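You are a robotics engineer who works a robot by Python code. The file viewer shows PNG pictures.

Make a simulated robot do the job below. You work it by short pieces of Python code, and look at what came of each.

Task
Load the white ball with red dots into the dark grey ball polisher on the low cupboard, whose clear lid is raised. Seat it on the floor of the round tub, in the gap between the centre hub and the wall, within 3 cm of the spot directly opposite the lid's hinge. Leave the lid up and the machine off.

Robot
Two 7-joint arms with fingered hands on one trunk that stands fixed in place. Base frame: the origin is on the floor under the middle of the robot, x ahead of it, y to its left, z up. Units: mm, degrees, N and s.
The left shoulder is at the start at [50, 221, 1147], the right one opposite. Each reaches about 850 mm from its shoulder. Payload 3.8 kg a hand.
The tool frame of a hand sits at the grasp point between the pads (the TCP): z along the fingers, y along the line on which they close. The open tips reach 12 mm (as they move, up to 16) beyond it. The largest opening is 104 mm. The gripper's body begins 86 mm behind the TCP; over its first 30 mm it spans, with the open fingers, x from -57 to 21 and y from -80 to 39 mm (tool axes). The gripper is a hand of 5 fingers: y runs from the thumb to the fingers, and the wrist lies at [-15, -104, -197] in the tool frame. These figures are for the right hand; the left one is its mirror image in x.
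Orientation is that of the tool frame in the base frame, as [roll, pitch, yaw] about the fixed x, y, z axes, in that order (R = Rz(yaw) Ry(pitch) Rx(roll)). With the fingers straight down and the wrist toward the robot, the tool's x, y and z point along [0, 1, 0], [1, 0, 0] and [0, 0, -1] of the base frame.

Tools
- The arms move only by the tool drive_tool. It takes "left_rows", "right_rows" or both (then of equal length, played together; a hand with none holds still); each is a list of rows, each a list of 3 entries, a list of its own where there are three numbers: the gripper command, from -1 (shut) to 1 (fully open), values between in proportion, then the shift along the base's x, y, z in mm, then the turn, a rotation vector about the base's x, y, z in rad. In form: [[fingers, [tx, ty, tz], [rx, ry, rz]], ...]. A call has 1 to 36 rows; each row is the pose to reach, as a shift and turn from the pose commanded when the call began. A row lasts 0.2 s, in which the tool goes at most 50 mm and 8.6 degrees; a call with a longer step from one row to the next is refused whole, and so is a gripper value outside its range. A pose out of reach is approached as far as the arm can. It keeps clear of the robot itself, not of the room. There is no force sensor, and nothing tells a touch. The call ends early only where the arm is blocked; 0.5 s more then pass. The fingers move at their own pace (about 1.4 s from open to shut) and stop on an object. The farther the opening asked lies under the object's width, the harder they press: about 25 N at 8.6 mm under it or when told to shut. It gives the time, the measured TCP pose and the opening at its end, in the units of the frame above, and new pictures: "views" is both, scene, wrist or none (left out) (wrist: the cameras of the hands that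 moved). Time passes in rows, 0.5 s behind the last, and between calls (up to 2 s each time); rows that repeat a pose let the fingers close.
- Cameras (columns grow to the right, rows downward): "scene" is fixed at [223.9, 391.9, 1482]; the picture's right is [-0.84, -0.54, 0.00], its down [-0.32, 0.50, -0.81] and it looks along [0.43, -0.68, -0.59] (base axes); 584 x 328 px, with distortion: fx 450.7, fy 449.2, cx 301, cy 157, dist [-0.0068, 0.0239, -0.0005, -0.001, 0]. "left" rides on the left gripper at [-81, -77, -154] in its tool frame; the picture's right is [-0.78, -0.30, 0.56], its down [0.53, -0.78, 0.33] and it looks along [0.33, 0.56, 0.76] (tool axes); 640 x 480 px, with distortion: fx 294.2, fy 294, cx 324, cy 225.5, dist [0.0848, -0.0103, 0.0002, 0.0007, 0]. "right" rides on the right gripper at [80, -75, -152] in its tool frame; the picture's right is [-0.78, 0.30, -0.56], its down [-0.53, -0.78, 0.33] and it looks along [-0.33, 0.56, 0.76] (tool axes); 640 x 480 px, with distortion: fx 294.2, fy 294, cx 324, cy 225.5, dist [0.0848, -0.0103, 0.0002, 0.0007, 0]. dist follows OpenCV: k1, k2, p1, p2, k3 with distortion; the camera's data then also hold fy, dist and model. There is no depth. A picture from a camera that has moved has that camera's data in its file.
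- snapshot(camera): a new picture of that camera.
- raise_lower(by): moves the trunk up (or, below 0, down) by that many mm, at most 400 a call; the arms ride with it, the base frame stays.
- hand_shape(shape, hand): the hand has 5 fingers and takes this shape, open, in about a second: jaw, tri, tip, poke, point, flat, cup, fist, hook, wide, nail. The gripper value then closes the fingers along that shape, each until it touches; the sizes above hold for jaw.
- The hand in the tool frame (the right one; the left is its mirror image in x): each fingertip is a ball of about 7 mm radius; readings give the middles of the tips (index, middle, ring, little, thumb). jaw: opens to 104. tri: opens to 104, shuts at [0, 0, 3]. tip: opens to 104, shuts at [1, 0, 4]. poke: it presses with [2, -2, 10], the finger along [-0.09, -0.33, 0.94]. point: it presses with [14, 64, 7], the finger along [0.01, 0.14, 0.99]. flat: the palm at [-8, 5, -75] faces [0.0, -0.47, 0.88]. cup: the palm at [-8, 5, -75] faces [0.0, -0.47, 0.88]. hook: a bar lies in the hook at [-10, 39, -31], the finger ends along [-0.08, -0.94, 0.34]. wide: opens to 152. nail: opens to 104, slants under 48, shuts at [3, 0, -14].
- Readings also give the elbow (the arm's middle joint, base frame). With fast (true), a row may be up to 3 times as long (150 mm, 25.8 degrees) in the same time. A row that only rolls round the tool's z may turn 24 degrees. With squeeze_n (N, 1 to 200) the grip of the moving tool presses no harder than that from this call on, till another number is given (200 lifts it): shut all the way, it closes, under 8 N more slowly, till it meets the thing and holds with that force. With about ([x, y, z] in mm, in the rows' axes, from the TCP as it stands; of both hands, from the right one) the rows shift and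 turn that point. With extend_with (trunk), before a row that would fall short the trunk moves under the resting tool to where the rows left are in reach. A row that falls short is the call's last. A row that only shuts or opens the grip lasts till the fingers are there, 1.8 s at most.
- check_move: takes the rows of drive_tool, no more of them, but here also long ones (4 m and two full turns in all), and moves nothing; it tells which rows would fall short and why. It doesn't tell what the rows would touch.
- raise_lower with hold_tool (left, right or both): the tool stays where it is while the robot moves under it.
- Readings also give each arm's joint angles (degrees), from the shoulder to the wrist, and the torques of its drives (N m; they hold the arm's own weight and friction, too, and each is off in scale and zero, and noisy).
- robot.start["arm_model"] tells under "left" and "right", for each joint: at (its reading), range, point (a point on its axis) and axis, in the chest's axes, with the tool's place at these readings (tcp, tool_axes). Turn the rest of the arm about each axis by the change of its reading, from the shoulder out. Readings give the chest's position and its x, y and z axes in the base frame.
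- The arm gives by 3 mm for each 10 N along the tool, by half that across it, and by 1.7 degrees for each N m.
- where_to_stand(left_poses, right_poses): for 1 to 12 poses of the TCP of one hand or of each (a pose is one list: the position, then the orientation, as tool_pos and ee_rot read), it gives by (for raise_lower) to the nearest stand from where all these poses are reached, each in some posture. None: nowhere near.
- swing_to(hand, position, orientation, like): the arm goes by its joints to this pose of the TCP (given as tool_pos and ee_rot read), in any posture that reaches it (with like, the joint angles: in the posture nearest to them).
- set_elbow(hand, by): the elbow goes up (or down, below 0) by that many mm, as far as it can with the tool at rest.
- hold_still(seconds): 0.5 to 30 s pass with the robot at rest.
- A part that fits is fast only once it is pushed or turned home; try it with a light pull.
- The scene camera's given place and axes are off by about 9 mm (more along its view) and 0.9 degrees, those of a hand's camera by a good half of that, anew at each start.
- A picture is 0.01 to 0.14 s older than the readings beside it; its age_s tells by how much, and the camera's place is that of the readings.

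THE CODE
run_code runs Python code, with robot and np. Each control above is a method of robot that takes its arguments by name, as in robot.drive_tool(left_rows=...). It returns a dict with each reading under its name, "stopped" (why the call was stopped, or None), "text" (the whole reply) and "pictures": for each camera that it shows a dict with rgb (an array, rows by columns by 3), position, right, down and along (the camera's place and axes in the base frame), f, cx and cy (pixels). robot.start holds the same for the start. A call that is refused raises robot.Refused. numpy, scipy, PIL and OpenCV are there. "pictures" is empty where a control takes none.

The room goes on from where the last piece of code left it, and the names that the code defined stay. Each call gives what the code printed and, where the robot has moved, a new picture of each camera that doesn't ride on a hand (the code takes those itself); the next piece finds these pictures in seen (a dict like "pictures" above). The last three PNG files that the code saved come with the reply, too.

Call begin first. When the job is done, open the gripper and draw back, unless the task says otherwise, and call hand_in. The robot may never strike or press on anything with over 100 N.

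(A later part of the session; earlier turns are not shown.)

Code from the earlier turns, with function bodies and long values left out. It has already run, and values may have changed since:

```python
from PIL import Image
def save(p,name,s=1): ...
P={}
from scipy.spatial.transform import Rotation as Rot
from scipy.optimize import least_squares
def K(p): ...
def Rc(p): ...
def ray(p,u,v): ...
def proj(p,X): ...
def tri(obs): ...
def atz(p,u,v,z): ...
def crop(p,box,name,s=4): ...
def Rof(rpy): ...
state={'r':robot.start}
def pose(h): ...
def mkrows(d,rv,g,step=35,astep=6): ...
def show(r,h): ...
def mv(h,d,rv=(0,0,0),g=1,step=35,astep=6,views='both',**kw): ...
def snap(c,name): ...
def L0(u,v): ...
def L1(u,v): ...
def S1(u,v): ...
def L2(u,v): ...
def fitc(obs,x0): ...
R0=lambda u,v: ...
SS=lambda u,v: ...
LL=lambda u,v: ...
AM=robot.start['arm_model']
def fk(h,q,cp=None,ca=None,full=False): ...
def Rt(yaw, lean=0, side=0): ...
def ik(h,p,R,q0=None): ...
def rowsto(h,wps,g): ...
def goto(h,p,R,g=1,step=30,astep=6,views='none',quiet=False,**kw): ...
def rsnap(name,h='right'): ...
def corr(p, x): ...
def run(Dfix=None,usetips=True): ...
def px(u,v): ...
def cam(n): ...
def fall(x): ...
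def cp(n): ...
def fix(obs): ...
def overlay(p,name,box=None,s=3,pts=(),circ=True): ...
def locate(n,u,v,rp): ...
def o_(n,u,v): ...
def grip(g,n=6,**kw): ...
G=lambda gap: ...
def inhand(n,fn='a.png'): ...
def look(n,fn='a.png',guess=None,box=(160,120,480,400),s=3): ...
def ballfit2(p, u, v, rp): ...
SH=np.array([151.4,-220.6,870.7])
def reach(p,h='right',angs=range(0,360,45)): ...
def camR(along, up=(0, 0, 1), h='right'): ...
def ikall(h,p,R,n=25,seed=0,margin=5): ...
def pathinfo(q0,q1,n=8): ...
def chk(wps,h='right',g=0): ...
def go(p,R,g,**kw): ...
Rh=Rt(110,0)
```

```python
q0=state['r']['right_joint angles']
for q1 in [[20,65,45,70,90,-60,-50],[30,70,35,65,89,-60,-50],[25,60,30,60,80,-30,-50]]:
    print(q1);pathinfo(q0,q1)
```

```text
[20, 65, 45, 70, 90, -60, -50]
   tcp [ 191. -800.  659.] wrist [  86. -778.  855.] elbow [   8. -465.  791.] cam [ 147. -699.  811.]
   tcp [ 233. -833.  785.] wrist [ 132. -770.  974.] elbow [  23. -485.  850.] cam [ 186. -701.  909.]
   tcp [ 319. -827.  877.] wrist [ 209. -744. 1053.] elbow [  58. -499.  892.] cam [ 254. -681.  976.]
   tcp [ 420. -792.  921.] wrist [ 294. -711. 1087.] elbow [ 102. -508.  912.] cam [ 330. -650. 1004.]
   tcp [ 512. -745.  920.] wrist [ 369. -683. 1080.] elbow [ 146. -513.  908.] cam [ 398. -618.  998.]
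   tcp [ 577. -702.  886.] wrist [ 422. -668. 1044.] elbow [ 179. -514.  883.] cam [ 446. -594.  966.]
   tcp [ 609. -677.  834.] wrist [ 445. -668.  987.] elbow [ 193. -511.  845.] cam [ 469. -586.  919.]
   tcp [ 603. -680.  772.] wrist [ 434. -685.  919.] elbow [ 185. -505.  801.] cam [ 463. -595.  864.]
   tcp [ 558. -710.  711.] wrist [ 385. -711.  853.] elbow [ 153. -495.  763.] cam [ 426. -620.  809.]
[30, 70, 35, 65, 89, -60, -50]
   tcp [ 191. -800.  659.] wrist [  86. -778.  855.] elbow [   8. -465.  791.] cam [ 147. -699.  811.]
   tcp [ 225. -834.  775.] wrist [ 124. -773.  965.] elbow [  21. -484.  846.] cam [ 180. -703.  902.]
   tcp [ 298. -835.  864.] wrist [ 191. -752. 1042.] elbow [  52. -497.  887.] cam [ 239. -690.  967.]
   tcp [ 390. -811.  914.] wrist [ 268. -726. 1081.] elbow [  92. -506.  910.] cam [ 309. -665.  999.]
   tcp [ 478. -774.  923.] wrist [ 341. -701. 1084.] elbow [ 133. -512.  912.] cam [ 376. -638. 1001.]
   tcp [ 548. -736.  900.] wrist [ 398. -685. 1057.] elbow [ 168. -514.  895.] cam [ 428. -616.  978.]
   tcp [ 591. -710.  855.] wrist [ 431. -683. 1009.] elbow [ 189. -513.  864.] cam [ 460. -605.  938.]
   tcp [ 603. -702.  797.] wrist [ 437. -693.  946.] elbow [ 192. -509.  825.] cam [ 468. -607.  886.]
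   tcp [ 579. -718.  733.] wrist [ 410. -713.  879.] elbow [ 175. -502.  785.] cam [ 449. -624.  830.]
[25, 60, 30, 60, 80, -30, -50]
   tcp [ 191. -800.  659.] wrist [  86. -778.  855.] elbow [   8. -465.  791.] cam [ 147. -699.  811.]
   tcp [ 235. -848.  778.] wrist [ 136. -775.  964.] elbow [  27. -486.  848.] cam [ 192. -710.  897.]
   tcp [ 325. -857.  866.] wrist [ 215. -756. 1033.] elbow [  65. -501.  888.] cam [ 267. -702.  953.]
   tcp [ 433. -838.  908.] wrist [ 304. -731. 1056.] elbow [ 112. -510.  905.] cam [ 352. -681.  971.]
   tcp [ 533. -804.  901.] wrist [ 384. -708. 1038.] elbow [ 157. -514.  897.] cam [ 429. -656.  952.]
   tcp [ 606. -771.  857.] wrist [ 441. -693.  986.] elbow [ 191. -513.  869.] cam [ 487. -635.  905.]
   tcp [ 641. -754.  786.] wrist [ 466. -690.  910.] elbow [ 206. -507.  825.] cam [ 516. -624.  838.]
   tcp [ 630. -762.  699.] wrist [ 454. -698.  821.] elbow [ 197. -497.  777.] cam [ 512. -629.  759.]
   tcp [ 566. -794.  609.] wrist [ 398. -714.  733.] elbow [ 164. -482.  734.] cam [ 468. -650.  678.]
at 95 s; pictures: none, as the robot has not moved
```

```python
qs=[q0,[150,110,-86,35,89,-45,-50],[100,90,-25,32,89,-35,-50],[40,75,45,32,89,-30,-50],[10,50,60,45,89,-30,-50],[-5,35,50,65,89,-30,-50]]
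for a,b in zip(qs[:-1],qs[1:]):
    print(b);pathinfo(a,b,3)
```

```text
[150, 110, -86, 35, 89, -45, -50]
   tcp [ 191. -800.  659.] wrist [  86. -778.  855.] elbow [   8. -465.  791.] cam [ 147. -699.  811.]
   tcp [ 214. -862.  679.] wrist [ 100. -800.  861.] elbow [  33. -482.  805.] cam [ 174. -736.  812.]
   tcp [ 230. -918.  704.] wrist [ 115. -817.  867.] elbow [  60. -496.  820.] cam [ 200. -771.  816.]
   tcp [ 239. -967.  733.] wrist [ 131. -831.  873.] elbow [  88. -506.  836.] cam [ 225. -804.  823.]
[100, 90, -25, 32, 89, -35, -50]
   tcp [ 239. -967.  733.] wrist [ 131. -831.  873.] elbow [  88. -506.  836.] cam [ 225. -804.  823.]
   tcp [ 288. -981.  845.] wrist [ 168. -826.  953.] elbow [ 109. -512.  872.] cam [ 264. -805.  905.]
   tcp [ 362. -972.  914.] wrist [ 223. -816.  994.] elbow [ 141. -514.  891.] cam [ 321. -793.  952.]
   tcp [ 436. -955.  931.] wrist [ 280. -808.  994.] elbow [ 173. -514.  890.] cam [ 380. -778.  961.]
[40, 75, 45, 32, 89, -30, -50]
   tcp [ 436. -955.  931.] wrist [ 280. -808.  994.] elbow [ 173. -514.  890.] cam [ 380. -778.  961.]
   tcp [ 479. -942.  911.] wrist [ 311. -805.  968.] elbow [ 191. -513.  875.] cam [ 412. -770.  943.]
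   tcp [ 485. -944.  862.] wrist [ 315. -810.  918.] elbow [ 196. -511.  848.] cam [ 417. -774.  904.]
   tcp [ 445. -961.  801.] wrist [ 281. -820.  860.] elbow [ 182. -509.  818.] cam [ 387. -791.  855.]
[10, 50, 60, 45, 89, -30, -50]
   tcp [ 445. -961.  801.] wrist [ 281. -820.  860.] elbow [ 182. -509.  818.] cam [ 387. -791.  855.]
   tcp [ 441. -940.  698.] wrist [ 280. -809.  781.] elbow [ 170. -499.  775.] cam [ 383. -777.  771.]
   tcp [ 404. -917.  602.] wrist [ 250. -794.  708.] elbow [ 144. -483.  736.] cam [ 354. -761.  693.]
   tcp [ 336. -894.  522.] wrist [ 197. -773.  649.] elbow [ 106. -462.  707.] cam [ 300. -743.  628.]
[-5, 35, 50, 65, 89, -30, -50]
   tcp [ 336. -894.  522.] wrist [ 197. -773.  649.] elbow [ 106. -462.  707.] cam [ 300. -743.  628.]
   tcp [ 331. -854.  476.] wrist [ 194. -747.  618.] elbow [  84. -446.  692.] cam [ 292. -709.  589.]
   tcp [ 321. -807.  432.] wrist [ 188. -717.  588.] elbow [  61. -428.  681.] cam [ 280. -669.  553.]
   tcp [ 306. -754.  392.] wrist [ 178. -682.  560.] elbow [  35. -408.  675.] cam [ 263. -625.  521.]
at 95 s; pictures: none, as the robot has not moved
```

```python
def fkR(q):
    a,b=fk('right',q);u,_,vt=np.linalg.svd(b);return a,Rot.from_matrix(u@vt)
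def qgo(q):
    a,R=fkR(q)
    r=robot.swing_to(hand='right',position=list(map(float,a)),orientation=list(map(float,R.as_euler('xyz',degrees=True))),like=list(map(float,q)))
    state['r']=r;print(r['stopped'],r['t'],r['right_tool_pos'],'q',r['right_joint angles'],'chest',r['chest position']);return r
qs=[q0,[150,115,-86,40,89,-55,-50],[125,110,-60,32,89,-55,-50],[85,105,-10,30,89,-55,-50],[30,88,55,30,89,-50,-50],[-5,65,72,35,89,-40,-50],[-20,45,65,55,89,-30,-50]]
for a,b in zip(qs[:-1],qs[1:]):
    print(b,[fk('right',np.array(a)*(1-t)+np.array(b)*t)[0].round() for t in [.33,.66,1]])
```

```text
[150, 115, -86, 40, 89, -55, -50] [array([ 204., -846.,  670.]), array([ 214., -889.,  684.]), array([ 220., -929.,  701.])]
[125, 110, -60, 32, 89, -55, -50] [array([ 203., -942.,  738.]), array([ 193., -952.,  773.]), array([ 191., -958.,  806.])]
[85, 105, -10, 30, 89, -55, -50] [array([ 212., -960.,  874.]), array([ 244., -955.,  930.]), array([ 284., -945.,  974.])]
[30, 88, 55, 30, 89, -50, -50] [array([ 366., -929.,  978.]), array([ 418., -920.,  950.]), array([ 428., -925.,  902.])]
[-5, 65, 72, 35, 89, -40, -50] [array([ 414., -935.,  799.]), array([ 363., -943.,  706.]), array([ 276., -948.,  631.])]
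[-20, 45, 65, 55, 89, -30, -50] [array([ 246., -933.,  583.]), array([ 212., -911.,  540.]), array([ 175., -883.,  500.])]
at 95 s; pictures: none, as the robot has not moved
```

```python
for q in qs[1:]:
    r=qgo(q)
    if r['stopped'] or np.abs(np.array(r['right_joint angles'])-q).max()>35: print('differs');break
```

```text
None 96.5 [221.0, -928.6, 700.4] q [147.5, 114.7, -86.0, 39.4, 91.4, -54.5, -50.3] chest [118.1, -1.0, 889.7]
None 97.9 [190.8, -959.2, 805.1] q [125.5, 109.3, -58.7, 30.9, 87.7, -55.4, -50.5] chest [117.8, -1.1, 889.4]
None 99.8 [284.4, -944.9, 973.7] q [81.8, 105.0, -7.0, 28.4, 89.5, -55.2, -50.9] chest [117.8, -1.1, 889.4]
None 102.0 [428.5, -924.5, 903.3] q [53.1, 88.0, 34.2, 28.6, 87.6, -50.8, -51.4] chest [119.2, 0.2, 890.6]
None 104.4 [277.3, -946.7, 632.0] q [-2.1, 64.6, 73.1, 35.0, 85.3, -41.2, -49.9] chest [119.5, -0.3, 891.5]
None 105.7 [177.7, -881.9, 501.8] q [-18.7, 44.4, 66.3, 55.5, 86.7, -31.1, -49.8] chest [119.6, -0.2, 889.9]
at 106 s; pictures: scene
```

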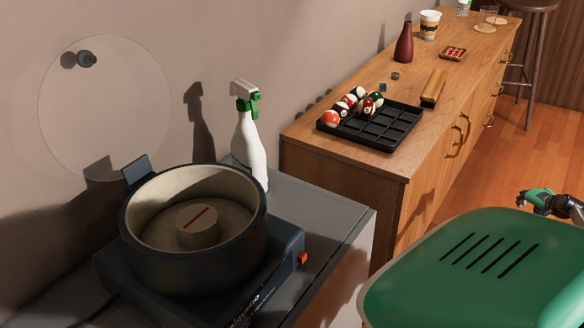

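```python
a,R=pose('right');print(R.as_matrix().round(2))
for p,R in [([200,-620,330],Rt(yaw,0,-25)) for yaw in [60,90,120,150,180]]:
    print(ik('right',np.array(p),R))
for q in [[0,30,30,55,30,-20,-30],[0,28,20,55,0,10,0],[0,28,10,55,-30,20,0],[0,28,10,55,-60,20,0],[0,28,10,55,0,20,-60]]:
    a,R=fkR(q);print(q,a.round(),'cam along',R.apply([-0.33,0.56,0.76]).round(2),'tool z',R.apply([0,0,1]).round(2),'tool y',R.apply([0,1,0]).round(2))
```

```text
[[ 0.67  0.74 -0.02]
 [ 0.69 -0.63 -0.35]
 [-0.27  0.22 -0.94]]
(array([-13.,  33.,  48.,  60.,  96., -58., -46.]), np.float64(0.0))
(array([ 10.,  44.,  52.,  23.,  91., -84., -91.]), np.float64(0.1))
(array([  19.,   50.,   50.,   11.,   81.,  -95., -119.]), np.float64(29.7))
(array([  24.,   52.,   41.,   11.,   74., -103., -144.]), np.float64(51.0))
(array([  31.,   53.,   31.,   11.,   62., -108., -171.]), np.float64(57.3))
[0, 30, 30, 55, 30, -20, -30] [ 190. -697.  231.] cam along [ 0.14 -0.77 -0.62] tool z [-0.41 -0.41 -0.81] tool y [ 0.9  -0.33 -0.29]
[0, 28, 20, 55, 0, 10, 0] [ 284. -645.  224.] cam along [ 0.55 -0.72 -0.42] tool z [ 0.02 -0.56 -0.83] tool y [ 1.   -0.05  0.05]
[0, 28, 10, 55, -30, 20, 0] [ 300. -550.  186.] cam along [ 0.81 -0.33 -0.48] tool z [ 0.24 -0.58 -0.78] tool y [ 0.82  0.55 -0.16]
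[0, 28, 10, 55, -60, 20, 0] [ 280. -547.  173.] cam along [ 0.8  -0.13 -0.59] tool z [ 0.34 -0.64 -0.69] tool y [ 0.48  0.75 -0.46]
[0, 28, 10, 55, 0, 20, -60] [ 319. -593.  221.] cam along [ 0.9  -0.29 -0.32] tool z [ 0.44 -0.79 -0.43] tool y [ 0.65  0.6  -0.46]
at 106 s; pictures: none, as the robot has not moved
```

```python
for q in [[0,28,10,55,-60,20,-60],[0,28,10,55,-60,0,-60],[0,30,10,60,-90,0,-60],[0,30,10,60,-90,-30,-60],[0,30,10,60,-90,-30,-20]]:
    a,R=fkR(q);print(q,a.round(),'cam along',R.apply([-0.33,0.56,0.76]).round(2),'tool z',R.apply([0,0,1]).round(2),'tool y',R.apply([0,1,0]).round(2))
qgo([-10,36,35,58,20,-10,-35])
qgo([-3,30,10,60,-50,0,-35]);save(rsnap('r38'),'a.png',1.5)
qgo([-3,30,10,60,-90,0,-60]);save(rsnap('r39'),'b.png',1.5)
```

```text
[0, 28, 10, 55, -60, 20, -60] [ 312. -549.  195.] cam along [ 0.72  0.19 -0.67] tool z [ 0.82 -0.44 -0.38] tool y [-0.15  0.48 -0.87]
[0, 28, 10, 55, -60, 0, -60] [ 285. -620.  211.] cam along [ 0.68 -0.15 -0.71] tool z [ 0.68 -0.68 -0.27] tool y [-0.13  0.25 -0.96]
[0, 30, 10, 60, -90, 0, -60] [ 349. -609.  244.] cam along [ 0.63 -0.06 -0.77] tool z [ 0.9  -0.37 -0.22] tool y [-0.29 -0.14 -0.95]
[0, 30, 10, 60, -90, -30, -60] [ 335. -682.  332.] cam along [ 0.69 -0.5  -0.52] tool z [ 0.8  -0.58  0.16] tool y [-0.18 -0.48 -0.86]
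[0, 30, 10, 60, -90, -30, -20] [ 313. -695.  328.] cam along [ 0.78 -0.54 -0.32] tool z [ 0.49 -0.84  0.24] tool y [ 0.23 -0.14 -0.96]
None 107.8 [166.3, -800.3, 327.8] q [-10.1, 36.3, 34.7, 57.9, 20.6, -9.9, -35.2] chest [118.5, 0.4, 889.8]
None 109.9 [281.0, -625.1, 221.0] q [-2.8, 29.8, 10.1, 59.7, -26.6, 0.1, -58.7] chest [117.2, 0.2, 891.2]
None 111.7 [316.0, -608.8, 236.2] q [-3.3, 29.8, 10.4, 60.2, -60.1, 0.1, -90.4] chest [117.2, 0.3, 891.2]
at 112 s; pictures: scene, a.png, b.png
```

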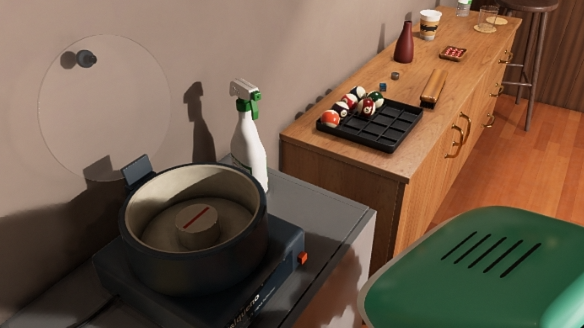

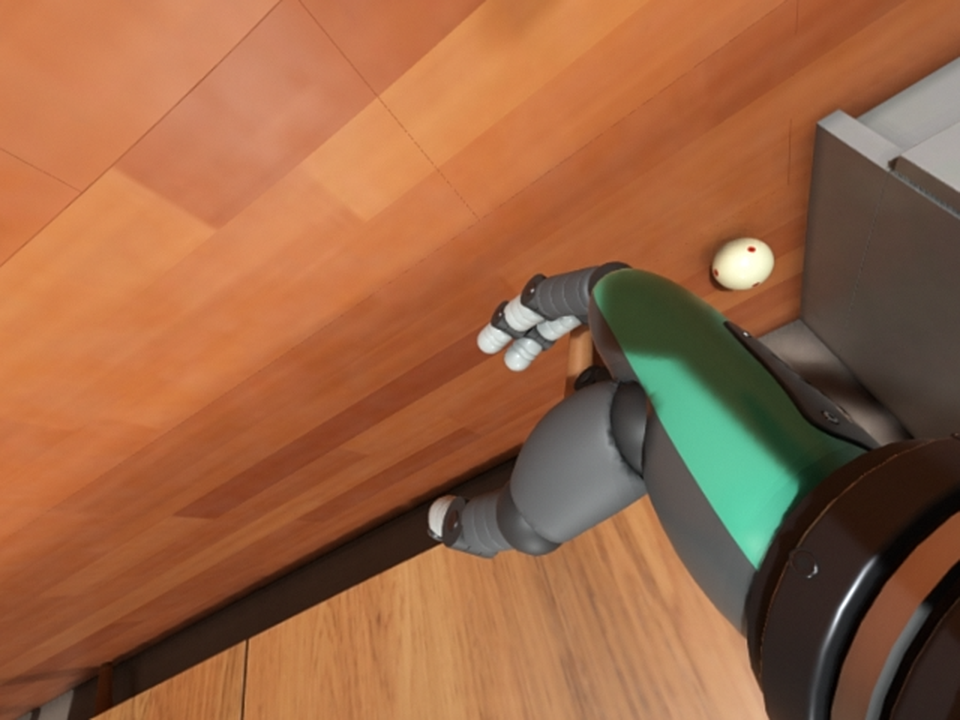

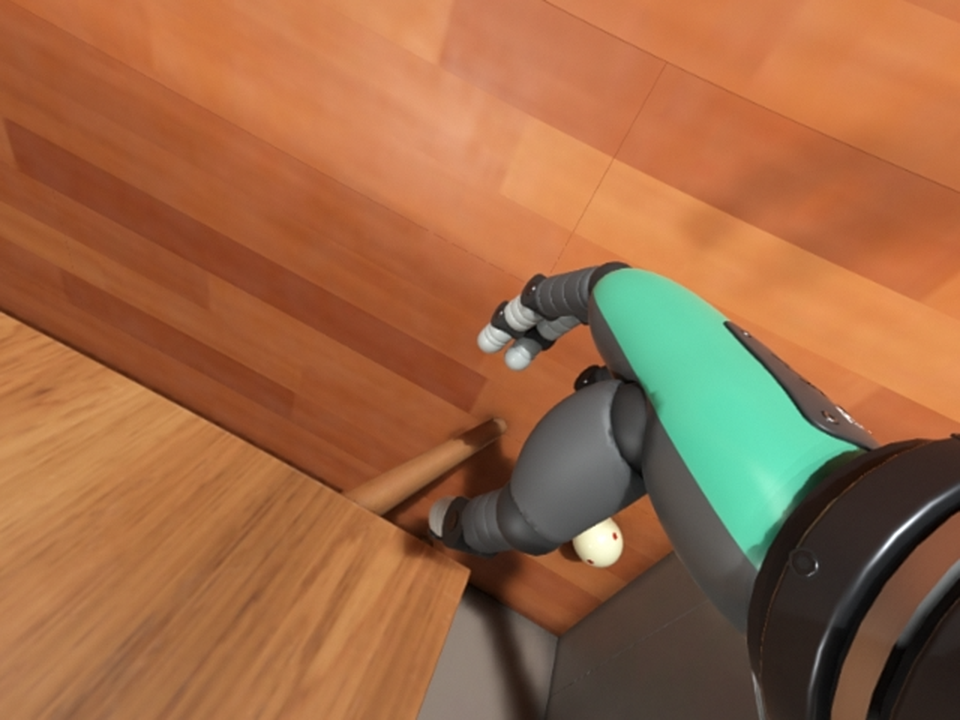

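```python
print(tri([o_('r38',743,264),o_('r36',242.5,319),o_('r34',401.5,249),o_('r39',598,541)]))
print('leg foot',atz(*o_('r39',500,424),3),'cupboard side bottom',atz(*o_('r38',818,125),0),atz(*o_('r38',801,320),0))
def qsearch(along,pos,q0):
    rg=np.array(AM['right']['range']);along=np.array(along)/np.linalg.norm(along);q0=np.array(q0,float)
    def f(q):
        a,b=fk('right',q);return np.r_[(a-pos)*0.5,200*(b@[-0.33,0.56,0.76]-along),0.2*(q-q0)]
    s=least_squares(f,q0,bounds=(rg[:,0]+8,rg[:,1]-8));return s.x.round()
q=qsearch([-0.3,0.6,-0.7],[280,-480,250],[-3,30,10,60,-60,50,-30]);print(q);pathinfo(state['r']['right_joint angles'],q,4)
```

```text
(array([ 602.63395993, -418.43064155,   42.08416464]), [1.7, 0.8, 2.6, 3.6])
leg foot [ 555.16538402 -576.53717838    3.        ] cupboard side bottom [ 512.68871116 -325.77331863    0.        ] [ 930.31288572 -322.26307286    0.        ]
[  4.  56. -11.  68. -94.  65. -46.]
   tcp [ 314. -609.  238.] wrist [ 178. -507.  383.] elbow [  35. -371.  647.] cam [ 178. -615.  367.]
   tcp [ 368. -552.  241.] wrist [ 216. -522.  401.] elbow [  52. -396.  658.] cam [ 244. -621.  363.]
   tcp [ 376. -500.  239.] wrist [ 249. -534.  421.] elbow [  69. -419.  672.] cam [ 290. -615.  360.]
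   tcp [ 342. -471.  240.] wrist [ 277. -544.  441.] elbow [  86. -441.  688.] cam [ 313. -610.  362.]
   tcp [ 284. -476.  253.] wrist [ 300. -553.  462.] elbow [ 102. -460.  708.] cam [ 315. -616.  374.]
at 112 s; pictures: none, as the robot has not moved
```

```python
qgo(q);save(rsnap('r40'),'a.png',1.5)
```

```text
None 113.7 [282.8, -476.8, 252.8] q [4.1, 57.5, -13.2, 68.2, -91.6, 63.5, -46.1] chest [117.2, 0.2, 891.3]
at 114 s; pictures: scene, a.png
```

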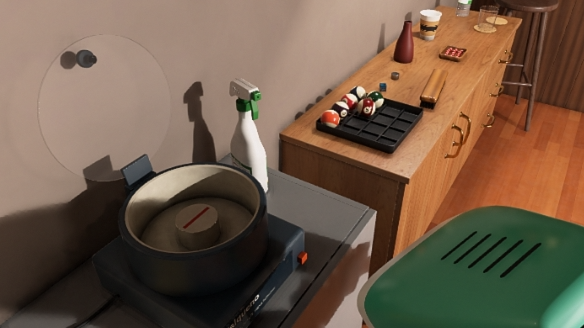

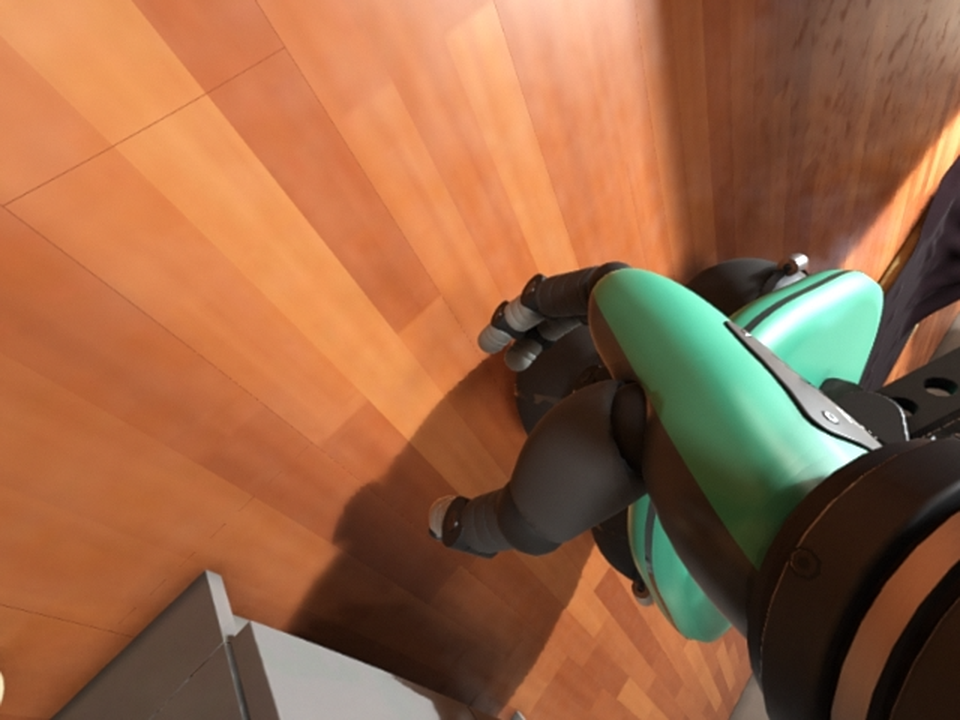

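```python
def qaim(target,uv,pos,q0,w=0.2):
    rg=np.array(AM['right']['range']);q0=np.array(q0,float)
    dc=np.array([(uv[0]-324)/294,(uv[1]-225.5)/294,1]);dc/=np.linalg.norm(dc)
    dt=np.array([[-0.78,0.30,-0.56],[-0.53,-0.78,0.33],[-0.33,0.56,0.76]]).T@dc
    def f(q):
        a,b=fk('right',q);c=a+b@[80,-75,-152];d=np.array(target)-c;d/=np.linalg.norm(d)
        return np.r_[(a-pos)*0.3,300*(b@dt-d),w*(q-q0)]
    s=least_squares(f,q0,bounds=(rg[:,0]+8,rg[:,1]-8));return s.x.round()
qc=state['r']['right_joint angles']
q=qaim([130,-190,100],(170,170),[330,-500,330],qc);print(q);pathinfo(qc,q,4)
```

```text
[ 33.  51. -11.  31. -74. 107.  20.]
   tcp [ 283. -476.  253.] wrist [ 299. -553.  463.] elbow [ 104. -464.  713.] cam [ 314. -616.  374.]
   tcp [ 290. -497.  265.] wrist [ 315. -588.  468.] elbow [ 123. -459.  702.] cam [ 288. -646.  379.]
   tcp [ 295. -504.  283.] wrist [ 326. -617.  473.] elbow [ 143. -454.  693.] cam [ 263. -653.  392.]
   tcp [ 302. -497.  310.] wrist [ 333. -640.  479.] elbow [ 165. -449.  687.] cam [ 247. -644.  412.]
   tcp [ 312. -483.  345.] wrist [ 337. -657.  483.] elbow [ 188. -444.  684.] cam [ 241. -628.  440.]
at 114 s; pictures: none, as the robot has not moved
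```

```python
qgo(q);save(rsnap('r41'),'a.png',1.5)
```

```text
None 115.6 [312.1, -483.1, 345.9] q [32.2, 52.4, -14.5, 32.4, -69.9, 105.7, 20.3] chest [117.2, 0.2, 891.3]
at 116 s; pictures: scene, a.png
```

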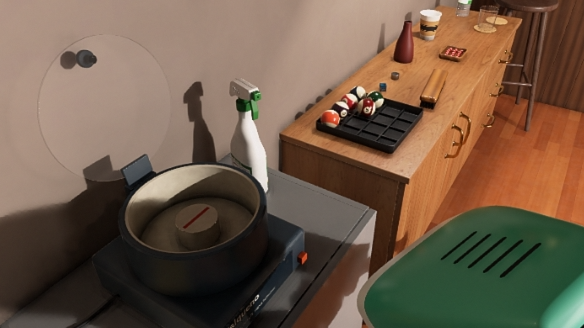

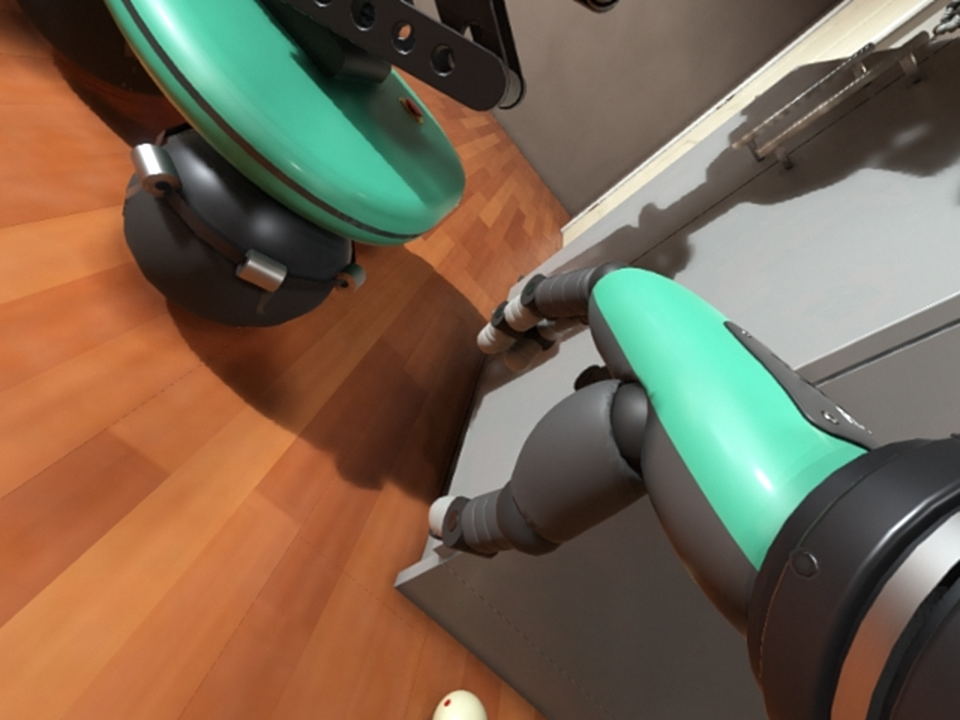

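```python
for a,b in [((180,413),(262,270)),((135,350),(350,278)),((126,484),(150,162))]: print(tri([o_('r34',*a),o_('r41',*b)]))
import re
def alignR(p,ang,tilt=(0,0,0)):
    d=np.array(p)-SH;d=d/np.linalg.norm(d)
    a=np.array([15,104,197.]);a/=np.linalg.norm(a)
    R1=Rot.align_vectors([d,[1,0,0]],[a,[0,1,0]],weights=[1e4,1])[0]
    return Rot.from_rotvec(d*np.radians(ang))*R1
for xy in [(230,-330),(260,-280),(200,-360),(280,-240)]:
  for ang in [0,90,180,270]:
    p=np.array([*xy,30.]);R=alignR(p,ang)
    t=robot.check_move(right_rows=rowsto('right',[([300,-450,260],alignR([300,-450,260],ang)),(p+[10,-10,110],R),(p,R)],0))['text'].split('\n')[0]
    print(xy,ang,round(np.linalg.norm(p-SH)),t[:170])
```

```text
(array([ 158.82095563, -278.4580937 ,  156.40085186]), [1.7, 1.7])
(array([ 212.7135613 , -181.55134267,  157.16698525]), [1.4, 1.4])
(array([  43.59970921, -279.72466251,  161.31666261]), [1.6, 1.6])
(230, -330) 0 851 right hand would fall short: row 3 (row 3: the arm is stretched; short by 7.0 mm and 0.0 degrees; no clear posture reaches the last pose from here; with extend_with the r
(230, -330) 90 851 right hand would fall short: row 1, 2, 3 (row 1: joint 5 at its end (1 is at the shoulder); short by 5.0 mm and 9.0 degrees; no clear posture reaches the last pose from h
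(230, -330) 180 851 right hand would fall short: row 3 (row 3: the arm is stretched; short by 7.0 mm and 0.0 degrees; no clear posture reaches the last pose from here; with extend_with the r
(230, -330) 270 851 right hand would fall short: row 3 (row 3: the arm is stretched; short by 8.0 mm and 0.0 degrees; no clear posture reaches the last pose from here; with extend_with the r
(260, -280) 0 850 right hand would fall short: row 3 (row 3: the arm is stretched; short by 6.0 mm and 0.0 degrees; no clear posture reaches the last pose from here; with extend_with the r
(260, -280) 90 850 right hand would fall short: row 1, 2, 3 (row 1: joint 5 at its end (1 is at the shoulder); short by 5.0 mm and 9.0 degrees; no clear posture reaches the last pose from h
(260, -280) 180 850 right hand would fall short: row 3 (row 3: the arm is stretched; short by 5.0 mm and 0.0 degrees; no clear posture reaches the last pose from here; with extend_with the r
(260, -280) 270 850 right hand would fall short: row 3 (row 3: the arm is stretched; short by 6.0 mm and 0.0 degrees; no clear posture reaches the last pose from here; with extend_with the r
(200, -360) 0 854 right hand would fall short: row 3 (row 3: the arm is stretched; short by 8.0 mm and 0.0 degrees; no clear posture reaches the last pose from here; with extend_with the r
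(200, -360) 90 854 right hand would fall short: row 1, 2, 3 (row 1: joint 5 at its end (1 is at the shoulder); short by 5.0 mm and 9.0 degrees; no clear posture reaches the last pose from h
(200, -360) 180 854 right hand would fall short: row 3 (row 3: the arm is stretched; short by 8.0 mm and 0.0 degrees; no clear posture reaches the last pose from here; with extend_with the r
(200, -360) 270 854 right hand would fall short: row 3 (row 3: the arm is stretched; short by 9.0 mm and 0.0 degrees; no clear posture reaches the last pose from here; with extend_with the r
(280, -240) 0 851 right hand would fall short: row 3 (row 3: the arm is stretched; short by 8.0 mm and 0.0 degrees; no clear posture reaches the last pose from here; with extend_with the r
(280, -240) 90 851 right hand would fall short: row 1, 2, 3 (row 1: joint 5 at its end (1 is at the shoulder); short by 5.0 mm and 9.0 degrees; no clear posture reaches the last pose from h
(280, -240) 180 851 right hand would fall short: row 3 (row 3: the arm would meet the robot's body; short by 97.0 mm and 0.0 degrees; no clear posture reaches the last pose from here; with e
(280, -240) 270 851 right hand would fall short: row 3 (row 3: the arm is stretched; short by 8.0 mm and 0.0 degrees; no clear posture reaches the last pose from here; with extend_with the r
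at 116 s; pictures: scene
```

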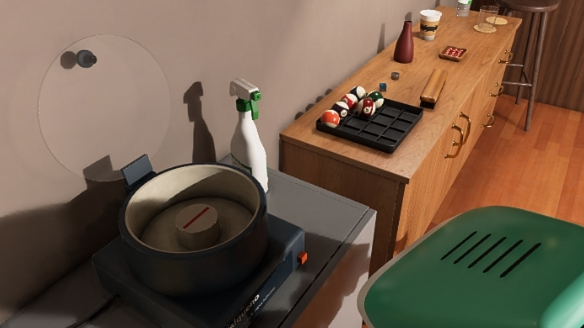

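```python
WR=np.array([-15,-104,-197.])
SHP={}
robot.drive_tool(right_rows=[[1,[0,0,0],[0,0,0]]],views='none',squeeze_n=200)
for sh in ['jaw','wide','cup','flat','hook','fist','nail']:
    r=robot.hand_shape(shape=sh,hand='right');SHP[sh]=[]
    print(sh)
    for g in [1,0.6,0.3,0,-0.3,-0.6,-1]:
        r=robot.drive_tool(right_rows=[[g,[0,0,0],[0,0,0]]]*2,views='none');state['r']=r
        T=np.array(r['right_fingertips']);SHP[sh].append((g,T))
        P[f'{sh}{g}']=robot.snapshot(camera='right')['pictures']['right']
        print(' ',g,r['right_finger_gap'],T.round().astype(int).tolist(),np.linalg.norm(T-WR,axis=1).round().astype(int))
r=robot.hand_shape(shape='jaw',hand='right');state['r']=r
def sheet(shs,name):
    rows=[np.hstack([np.asarray(P[f'{s}{g}']['rgb'])[110:430,240:560] for g in [1,0.3,-0.3,-1]]) for s in shs]
    Image.fromarray(np.vstack(rows).astype(np.uint8)).save(name)
sheet(['jaw','wide','cup'],'a.png');sheet(['flat','hook','fist'],'b.png')
```

```text
jaw
  1 102.5 [[6, 58, 4], [-11, 60, 4], [-28, 59, 0], [-43, 58, -19], [0, -59, 2]] [259 259 256 242 204]
  0.6 82.4 [[6, 48, 4], [-11, 50, 4], [-28, 50, 0], [-43, 49, -15], [-1, -48, 3]] [253 253 251 240 208]
  0.3 67.9 [[6, 41, 4], [-11, 41, 4], [-27, 41, 0], [-43, 41, -12], [0, -42, 3]] [249 248 245 237 210]
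  0 51.0 [[6, 32, 4], [-11, 32, 4], [-27, 34, 0], [-43, 36, -12], [0, -33, 3]] [243 243 241 234 213]
  -0.3 36.8 [[6, 25, 4], [-11, 25, 4], [-27, 24, 0], [-42, 28, -12], [0, -25, 4]] [240 239 236 229 216]
  -0.6 20.1 [[6, 17, 4], [-11, 17, 3], [-27, 18, 0], [-42, 20, -12], [0, -16, 3]] [235 234 232 224 219]
  -1 0.3 [[7, 3, 4], [-10, 3, 4], [-27, 3, 0], [-43, 6, -12], [-1, -1, 1]] [229 227 224 217 224]
wide
  1 151.8 [[6, 82, -14], [-11, 83, -13], [-28, 83, -16], [-46, 78, -38], [0, -83, -15]] [262 262 260 244 184]
  0.6 121.3 [[6, 68, -3], [-11, 69, -2], [-28, 69, -5], [-42, 62, -22], [0, -68, -4]] [261 261 258 243 197]
  0.3 97.0 [[6, 51, 6], [-10, 56, 4], [-28, 57, 1], [-43, 56, -19], [0, -57, 2]] [256 257 255 241 205]
  0 75.4 [[6, 43, 4], [-10, 45, 4], [-27, 46, 0], [-42, 47, -14], [0, -45, 3]] [250 251 248 239 209]
  -0.3 52.6 [[6, 33, 4], [-11, 34, 4], [-27, 35, 0], [-43, 35, -12], [0, -34, 3]] [244 244 241 233 212]
  -0.6 28.9 [[6, 22, 4], [-12, 22, 5], [-27, 23, 0], [-43, 25, -12], [0, -23, 2]] [238 238 235 228 216]
  -1 0.0 [[8, 5, 4], [-11, 5, 3], [-27, 4, 0], [-43, 6, -12], [-1, 3, 0]] [230 228 225 217 225]
cup
  1 59.8 [[19, 96, -25], [-9, 110, -24], [-37, 102, -28], [-64, 74, -36], [53, 42, -35]] [266 275 267 245 228]
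  0.6 47.7 [[19, 93, -22], [-9, 103, -17], [-37, 94, -22], [-63, 72, -34], [51, 41, -35]] [266 274 266 245 227]
  0.3 41.0 [[18, 88, -17], [-9, 98, -11], [-37, 90, -16], [-62, 68, -31], [51, 41, -35]] [265 274 266 244 227]
  0 31.0 [[18, 84, -14], [-9, 94, -7], [-36, 85, -12], [-60, 62, -23], [54, 41, -35]] [265 274 265 245 228]
  -0.3 21.9 [[17, 78, -9], [-9, 88, -3], [-34, 79, -8], [-59, 60, -23], [54, 40, -35]] [263 273 264 244 227]
  -0.6 12.5 [[15, 69, -4], [-9, 77, 2], [-35, 70, -3], [-58, 51, -19], [54, 41, -35]] [261 269 261 240 228]
  -1 0.3 [[11, 35, 1], [-10, 37, 8], [-31, 34, 3], [-50, 22, -15], [54, 41, -35]] [243 249 243 224 228]
flat
  1 0.1 [[12, 97, -24], [-9, 106, -19], [-33, 98, -24], [-55, 75, -37], [40, 57, -47]] [266 275 267 244 227]
  0.6 0.1 [[12, 97, -24], [-9, 106, -19], [-33, 98, -24], [-55, 76, -36], [40, 56, -46]] [266 275 267 245 226]
  0.3 0.1 [[12, 97, -24], [-9, 106, -19], [-33, 98, -24], [-55, 76, -36], [40, 56, -46]] [266 275 267 245 226]
  0 0.1 [[12, 97, -24], [-9, 106, -19], [-33, 98, -24], [-55, 76, -36], [40, 56, -46]] [266 275 267 245 226]
  -0.3 0.1 [[12, 97, -24], [-9, 106, -19], [-33, 98, -24], [-55, 76, -36], [40, 56, -46]] [266 275 267 245 226]
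  -0.6 0.1 [[12, 97, -24], [-9, 106, -19], [-33, 98, -24], [-55, 76, -36], [40, 56, -46]] [266 275 267 245 226]
  -1 0.1 [[12, 97, -24], [-9, 106, -19], [-33, 98, -24], [-55, 76, -36], [40, 56, -46]] [266 275 267 245 226]
hook
  1 40.3 [[8, 33, -16], [-9, 37, -9], [-28, 31, -16], [-47, 21, -30], [49, 49, -42]] [229 235 226 211 227]
  0.6 31.7 [[8, 22, -23], [-10, 25, -17], [-28, 20, -22], [-46, 13, -35], [49, 48, -42]] [216 222 215 203 226]
  0.3 26.0 [[8, 16, -27], [-10, 18, -22], [-28, 13, -27], [-45, 8, -40], [48, 49, -42]] [209 214 206 195 227]
  0 20.4 [[8, 13, -34], [-10, 13, -28], [-28, 9, -32], [-45, 4, -45], [47, 50, -42]] [202 206 200 189 228]
  -0.3 14.7 [[8, 8, -39], [-10, 8, -35], [-27, 5, -40], [-44, 1, -50], [45, 50, -42]] [195 198 191 183 227]
  -0.6 10.3 [[7, 6, -44], [-10, 6, -40], [-27, 3, -44], [-45, 1, -55], [39, 53, -43]] [190 191 187 179 226]
  -1 1.5 [[8, 4, -57], [-11, 3, -57], [-28, 2, -59], [-45, 2, -58], [39, 53, -44]] [178 176 175 177 226]
fist
  1 96.1 [[5, -5, -58], [-9, -7, -57], [-25, -10, -62], [-37, -10, -66], [20, 18, -18]] [172 170 164 162 219]
  0.6 96.1 [[5, -5, -58], [-9, -7, -57], [-25, -10, -62], [-37, -10, -66], [20, 18, -18]] [172 170 164 162 219]
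  0.3 96.1 [[5, -5, -58], [-9, -7, -57], [-25, -10, -62], [-37, -10, -66], [20, 18, -18]] [172 170 164 162 219]
  0 96.1 [[5, -5, -58], [-9, -7, -57], [-25, -10, -62], [-37, -10, -66], [20, 18, -18]] [172 170 164 162 219]
  -0.3 96.1 [[5, -5, -58], [-9, -7, -57], [-25, -10, -62], [-37, -10, -66], [20, 18, -18]] [172 170 164 162 219]
  -0.6 96.1 [[5, -5, -58], [-9, -7, -57], [-25, -10, -62], [-37, -10, -66], [20, 18, -18]] [172 170 164 162 219]
  -1 96.1 [[5, -5, -58], [-9, -7, -57], [-25, -10, -62], [-37, -10, -66], [20, 18, -18]] [172 170 164 162 219]
nail
  1 99.9 [[2, 56, 3], [-9, -4, -47], [-24, -7, -56], [-36, -8, -62], [1, -61, 2]] [257 180 171 167 204]
  0.6 90.4 [[0, 46, 6], [-9, -4, -47], [-25, -6, -56], [-36, -8, -62], [0, -49, 3]] [253 180 172 167 208]
  0.3 69.8 [[1, 35, 4], [-9, -4, -48], [-25, -6, -56], [-37, -8, -62], [0, -37, 2]] [245 180 172 168 210]
  0 51.5 [[-1, 32, -11], [-9, -4, -47], [-25, -7, -55], [-36, -8, -62], [0, -33, -12]] [231 181 172 167 199]
  -0.3 35.1 [[1, 26, -14], [-9, -4, -47], [-25, -7, -57], [-37, -8, -61], [1, -26, -15]] [225 181 171 168 199]
  -0.6 20.1 [[3, 16, -14], [-9, -4, -49], [-25, -7, -57], [-36, -8, -61], [1, -17, -15]] [220 179 171 167 203]
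  -1 0.0 [[4, 4, -15], [-10, -4, -48], [-25, -6, -57], [-36, -8, -64], [2, -7, -15]] [213 179 171 165 207]
at 233 s; pictures: scene, a.png, b.png
```

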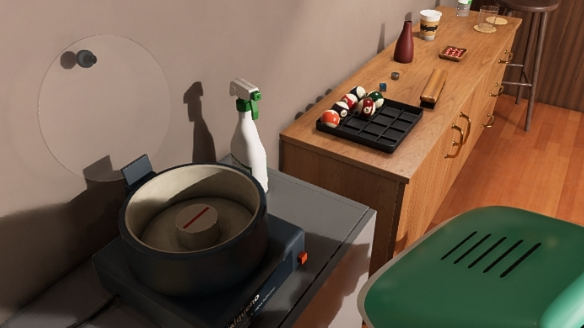

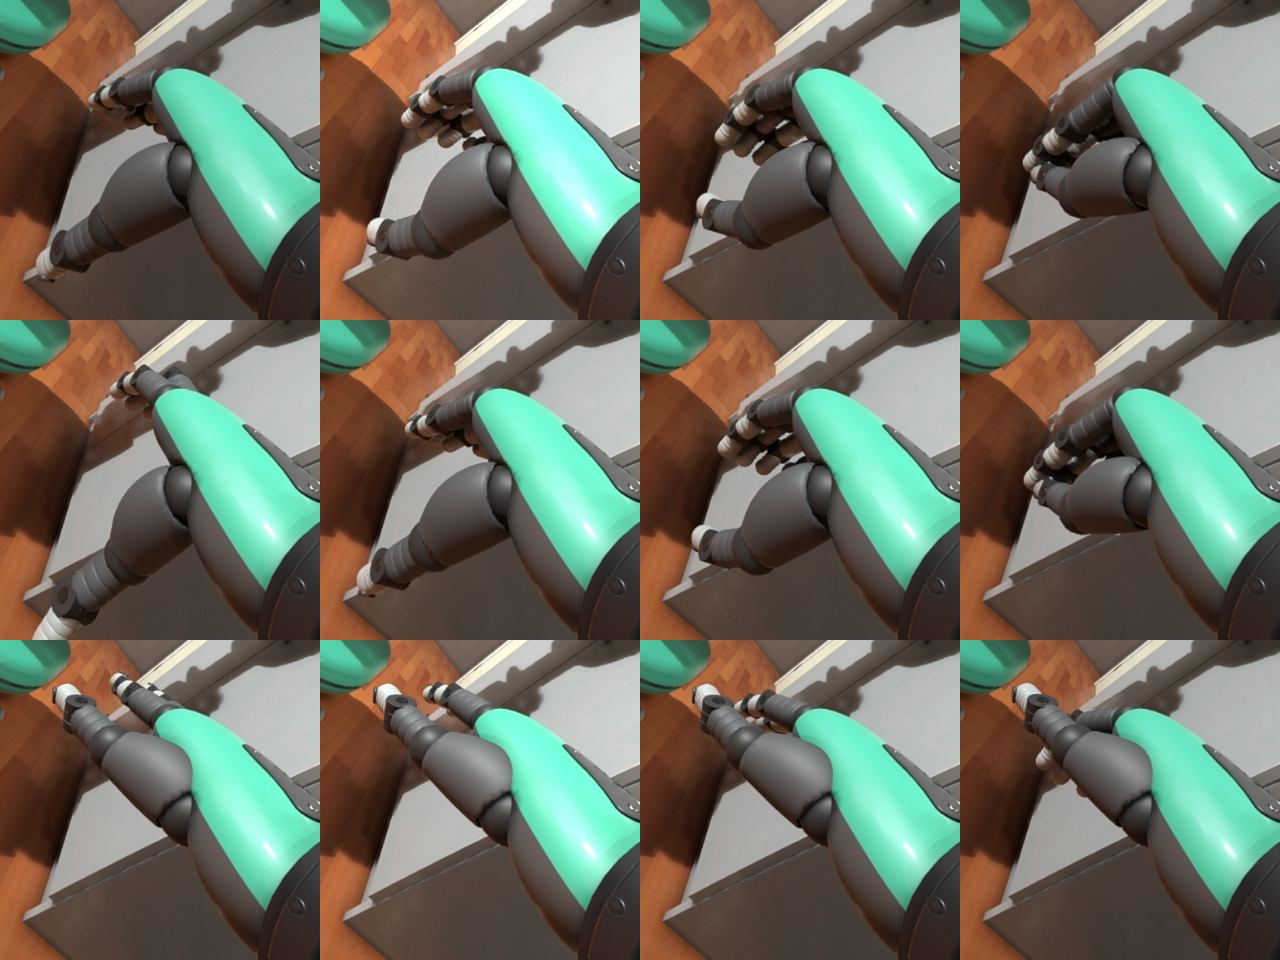

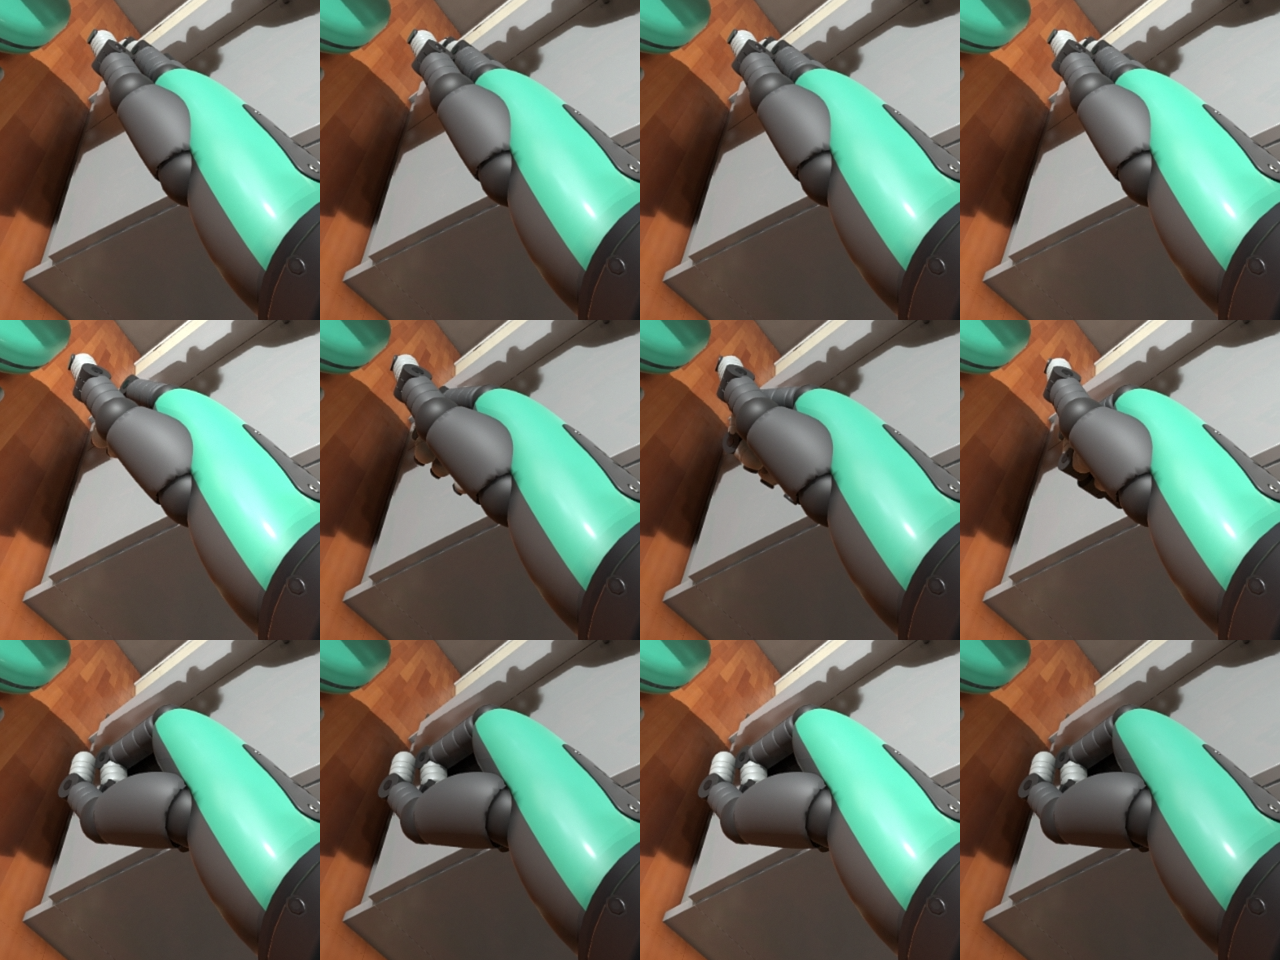

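```python
qgo([20,45,-10,45,-70,70,0])
qgo([12,30,0,50,-40,20,0])
CT=np.array([-4,0,3.3])
def floorR(b,ang):
    d=np.array(b)-SH;d=d/np.linalg.norm(d)
    a=CT-WR;a/=np.linalg.norm(a)
    R1=Rot.align_vectors([d,[1,0,0]],[a,[0,1,0]],weights=[1e4,1])[0]
    return Rot.from_rotvec(d*np.radians(ang))*R1
a_,R_=pose('right');print(R_.as_matrix().round(2))
res={}
for xy in [(225,-285),(205,-295),(185,-310),(160,-320),(235,-260),(245,-235),(215,-270),(195,-280),(170,-295)]:
  line=[]
  for ang in [-150,-120,-90,-60,-30,0,30,60,90,120,150,180]:
    b=np.array([*xy,28.6]);R=floorR(b,ang);p=b-R.apply(CT)
    wps=[([300,-450,260],floorR([300,-450,260],ang/2)),([280,-420,230],floorR([280,-420,230],ang)),(p+[20,-20,60],R),(p,R)]
    t=robot.check_move(right_rows=rowsto('right',wps,0))['text'].split('\n')[0]
    m=re.search(r'\(row (\d): ([^;]*); short by ([\d.]+) mm',t)
    line.append(f'{ang}:'+('ok' if not m else m.group(1)+('B' if 'body' in m.group(2) else 'S' if 'stretched' in m.group(2) else 'J')+m.group(3)[:-2]))
  print(xy,round(np.linalg.norm(b-SH),1),' '.join(line))
```

```text
None 236.2 [352.6, -460.1, 234.9] q [19.0, 45.0, -9.0, 46.2, -70.7, 69.6, 0.7] chest [117.2, 0.2, 891.3]
None 237.8 [385.6, -512.6, 178.0] q [11.8, 29.5, 1.3, 50.0, -41.5, 20.7, 0.4] chest [117.2, 0.2, 891.3]
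[[-0.65  0.66  0.37]
 [ 0.41  0.72 -0.56]
 [-0.64 -0.21 -0.74]]
(225, -285) 847.8 -150:4B38 -120:4B33 -90:ok -60:ok -30:ok 0:ok 30:ok 60:ok 90:ok 120:ok 150:ok 180:4B25
(205, -295) 847.1 -150:4B48 -120:4B44 -90:4B30 -60:ok -30:ok 0:ok 30:ok 60:ok 90:ok 120:ok 150:ok 180:4B30
(185, -310) 847.5 -150:4B47 -120:4B41 -90:4B30 -60:ok -30:ok 0:ok 30:ok 60:ok 90:ok 120:ok 150:ok 180:4B22
(160, -320) 848.0 -150:4B58 -120:4B52 -90:4B42 -60:ok -30:ok 0:ok 30:ok 60:ok 90:ok 120:ok 150:ok 180:4B27
(235, -260) 847.2 -150:3B5 -120:4B62 -90:4B43 -60:4B8 -30:4B7 0:4B7 30:4B10 60:4B7 90:4B7 120:4B10 150:4B7 180:4B59
(245, -235) 847.4 -150:3B22 -120:3B14 -90:4B62 -60:4B24 -30:4B23 0:4B21 30:4B23 60:4B20 90:4B22 120:4B27 150:4B46 180:3B14
(215, -270) 845.9 -150:3B13 -120:3B8 -90:4B56 -60:4B16 -30:4B12 0:4B12 30:4B17 60:4B14 90:4B14 120:4B16 150:4B16 180:4B67
(195, -280) 845.3 -150:3B17 -120:3B16 -90:4B68 -60:4B21 -30:4B18 0:4B16 30:4B20 60:4B18 90:4B19 120:4B20 150:4B21 180:3B6
(170, -295) 845.6 -150:3B21 -120:3B19 -90:3B5 -60:4B31 -30:4B19 0:4B18 30:4B21 60:4B20 90:4B20 120:4B21 150:4B23 180:3B5
at 239 s; pictures: scene
```

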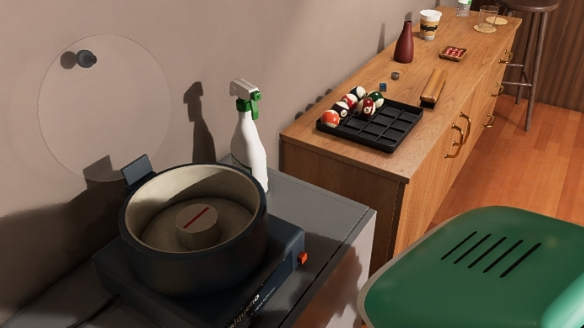

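```python
def tipsW():
    tp,tR=pose('right');return tp+tR.apply(np.array(state['r']['right_fingertips']))
b=np.array([208,-297,28.6]);Rf=floorR(b,-30);pf=b-Rf.apply(CT)
go([300,-430,170],floorR([300,-430,170],-15),G(66))
go(pf+[25,-30,80],Rf,G(66));print(tipsW().round(1))
go(pf+[3,-4,25],Rf,G(66),step=12);print(tipsW().round(1))
save(rsnap('r42'),'a.png',1.5)
```

```text
None [302.4, -430.2, 169.4] [-158.9, 21.9, 106.4] 65.7
    q [1.8, 35.7, -16.6, 76.9, -10.5, -27.9, 24.8] elbow [61.5, -384.7, 642.1] chest [117.2, 0.2, 891.3]
None [230.1, -321.2, 111.9] [-152.9, 9.4, 122.0] 65.7
    q [7.6, 32.6, -34.0, 68.5, -0.7, -23.1, 13.3] elbow [71.7, -365.4, 628.4] chest [117.1, 0.2, 891.3]
[[ 258.1 -301.2   89.2]
 [ 266.6 -316.    91.9]
 [ 277.1 -327.8   98.2]
 [ 290.5 -333.9  111.2]
 [ 196.8 -338.9  128.1]]
None [211.2, -297.3, 54.9] [-153.2, 8.7, 121.3] 65.7
    q [15.2, 18.7, -30.9, 43.5, -10.6, -11.0, 13.7] elbow [100.7, -298.6, 593.1] chest [117.2, 0.3, 891.3]
[[ 239.4 -277.3   32.4]
 [ 247.7 -292.2   34.9]
 [ 258.1 -304.3   41. ]
 [ 271.4 -310.7   53.9]
 [ 177.7 -314.9   71. ]]
at 247 s; pictures: scene, a.png
```

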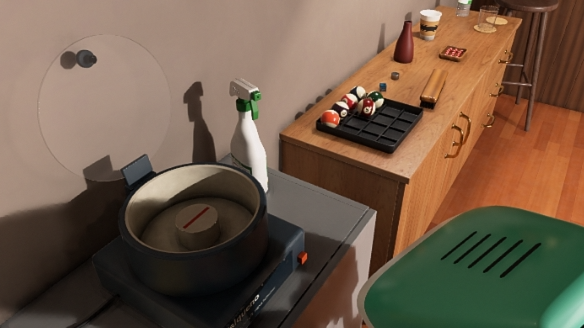

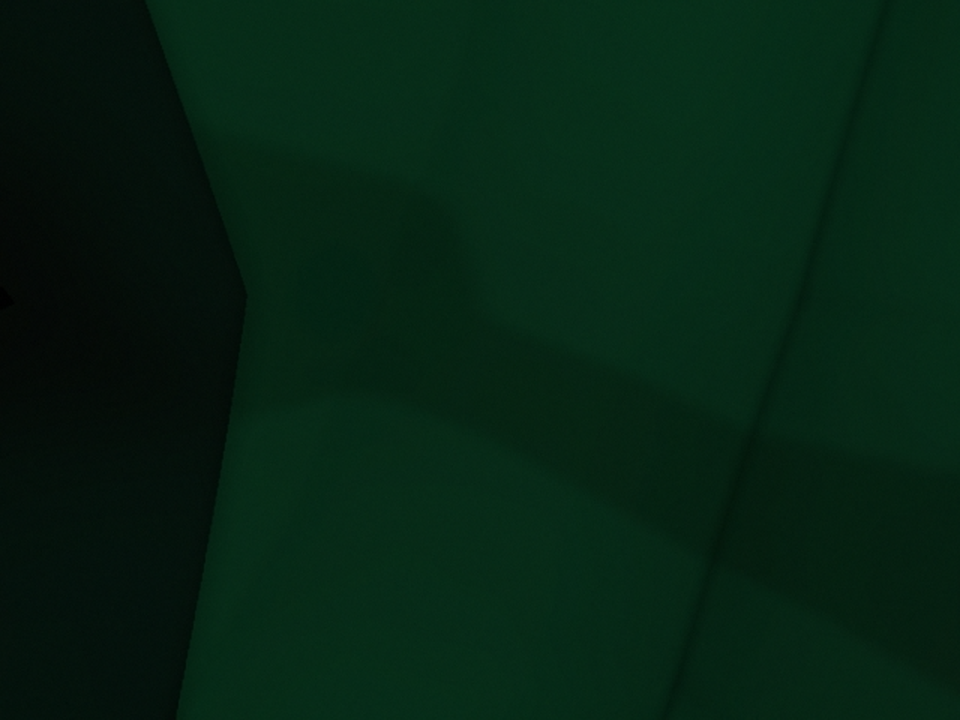

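```python
tp,tR=pose('right');print('cam',tp+tR.apply([80,-75,-152]),state['r']['right_joint torques'])
go(pf+[25,-30,80],Rf,G(66),step=15)
go([280,-400,150],floorR([280,-400,150],-15),G(66))
go([280,-400,150],floorR([280,-400,150],60),G(66))
Rf=floorR(b,60);pf=b-Rf.apply(CT)
print('cam at floor pose',pf+Rf.apply([80,-75,-152]),'wrist',pf+Rf.apply(WR))
go(pf+[35,-40,70],Rf,G(66));print(tipsW().round(1))
save(rsnap('r43'),'a.png',1.5)
```

```text
cam [ 158.15587819 -206.99828252  210.33783633] [-0.91, 4.11, 1.19, 2.01, -0.22, 0.18, 0.09]
None [230.9, -321.3, 113.0] [-153.3, 9.3, 121.3] 65.7
    q [7.2, 32.4, -33.3, 68.6, -0.7, -22.7, 13.3] elbow [74.2, -366.2, 626.1] chest [117.1, 0.2, 891.3]
None [278.9, -402.2, 150.0] [-157.7, 19.2, 107.1] 65.7
    q [2.0, 32.5, -18.3, 74.3, -11.2, -26.3, 24.5] elbow [55.9, -369.2, 636.5] chest [117.2, 0.2, 891.2]
None [280.6, -399.4, 149.4] [-169.8, 1.4, 32.0] 65.7
    q [-0.3, 12.3, 6.6, 74.0, -18.4, -32.4, 74.6] elbow [30.9, -286.5, 610.6] chest [117.0, 0.2, 891.3]
cam at floor pose [ 277.93349776 -237.64384724  197.07920649] wrist [ 192.90407762 -276.62149063  253.13044222]
None [247.3, -335.6, 100.9] [-158.8, 2.3, 31.2] 65.7
    q [5.2, 12.8, -1.9, 62.2, -8.9, -31.9, 73.5] elbow [56.6, -284.6, 599.1] chest [117.7, 0.9, 891.5]
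[[ 270.5 -364.1   82.3]
 [ 255.5 -372.5   82.8]
 [ 242.7 -382.9   87.4]
 [ 234.5 -396.    99.5]
 [ 227.4 -301.9  113.4]]
at 255 s; pictures: scene, a.png
```

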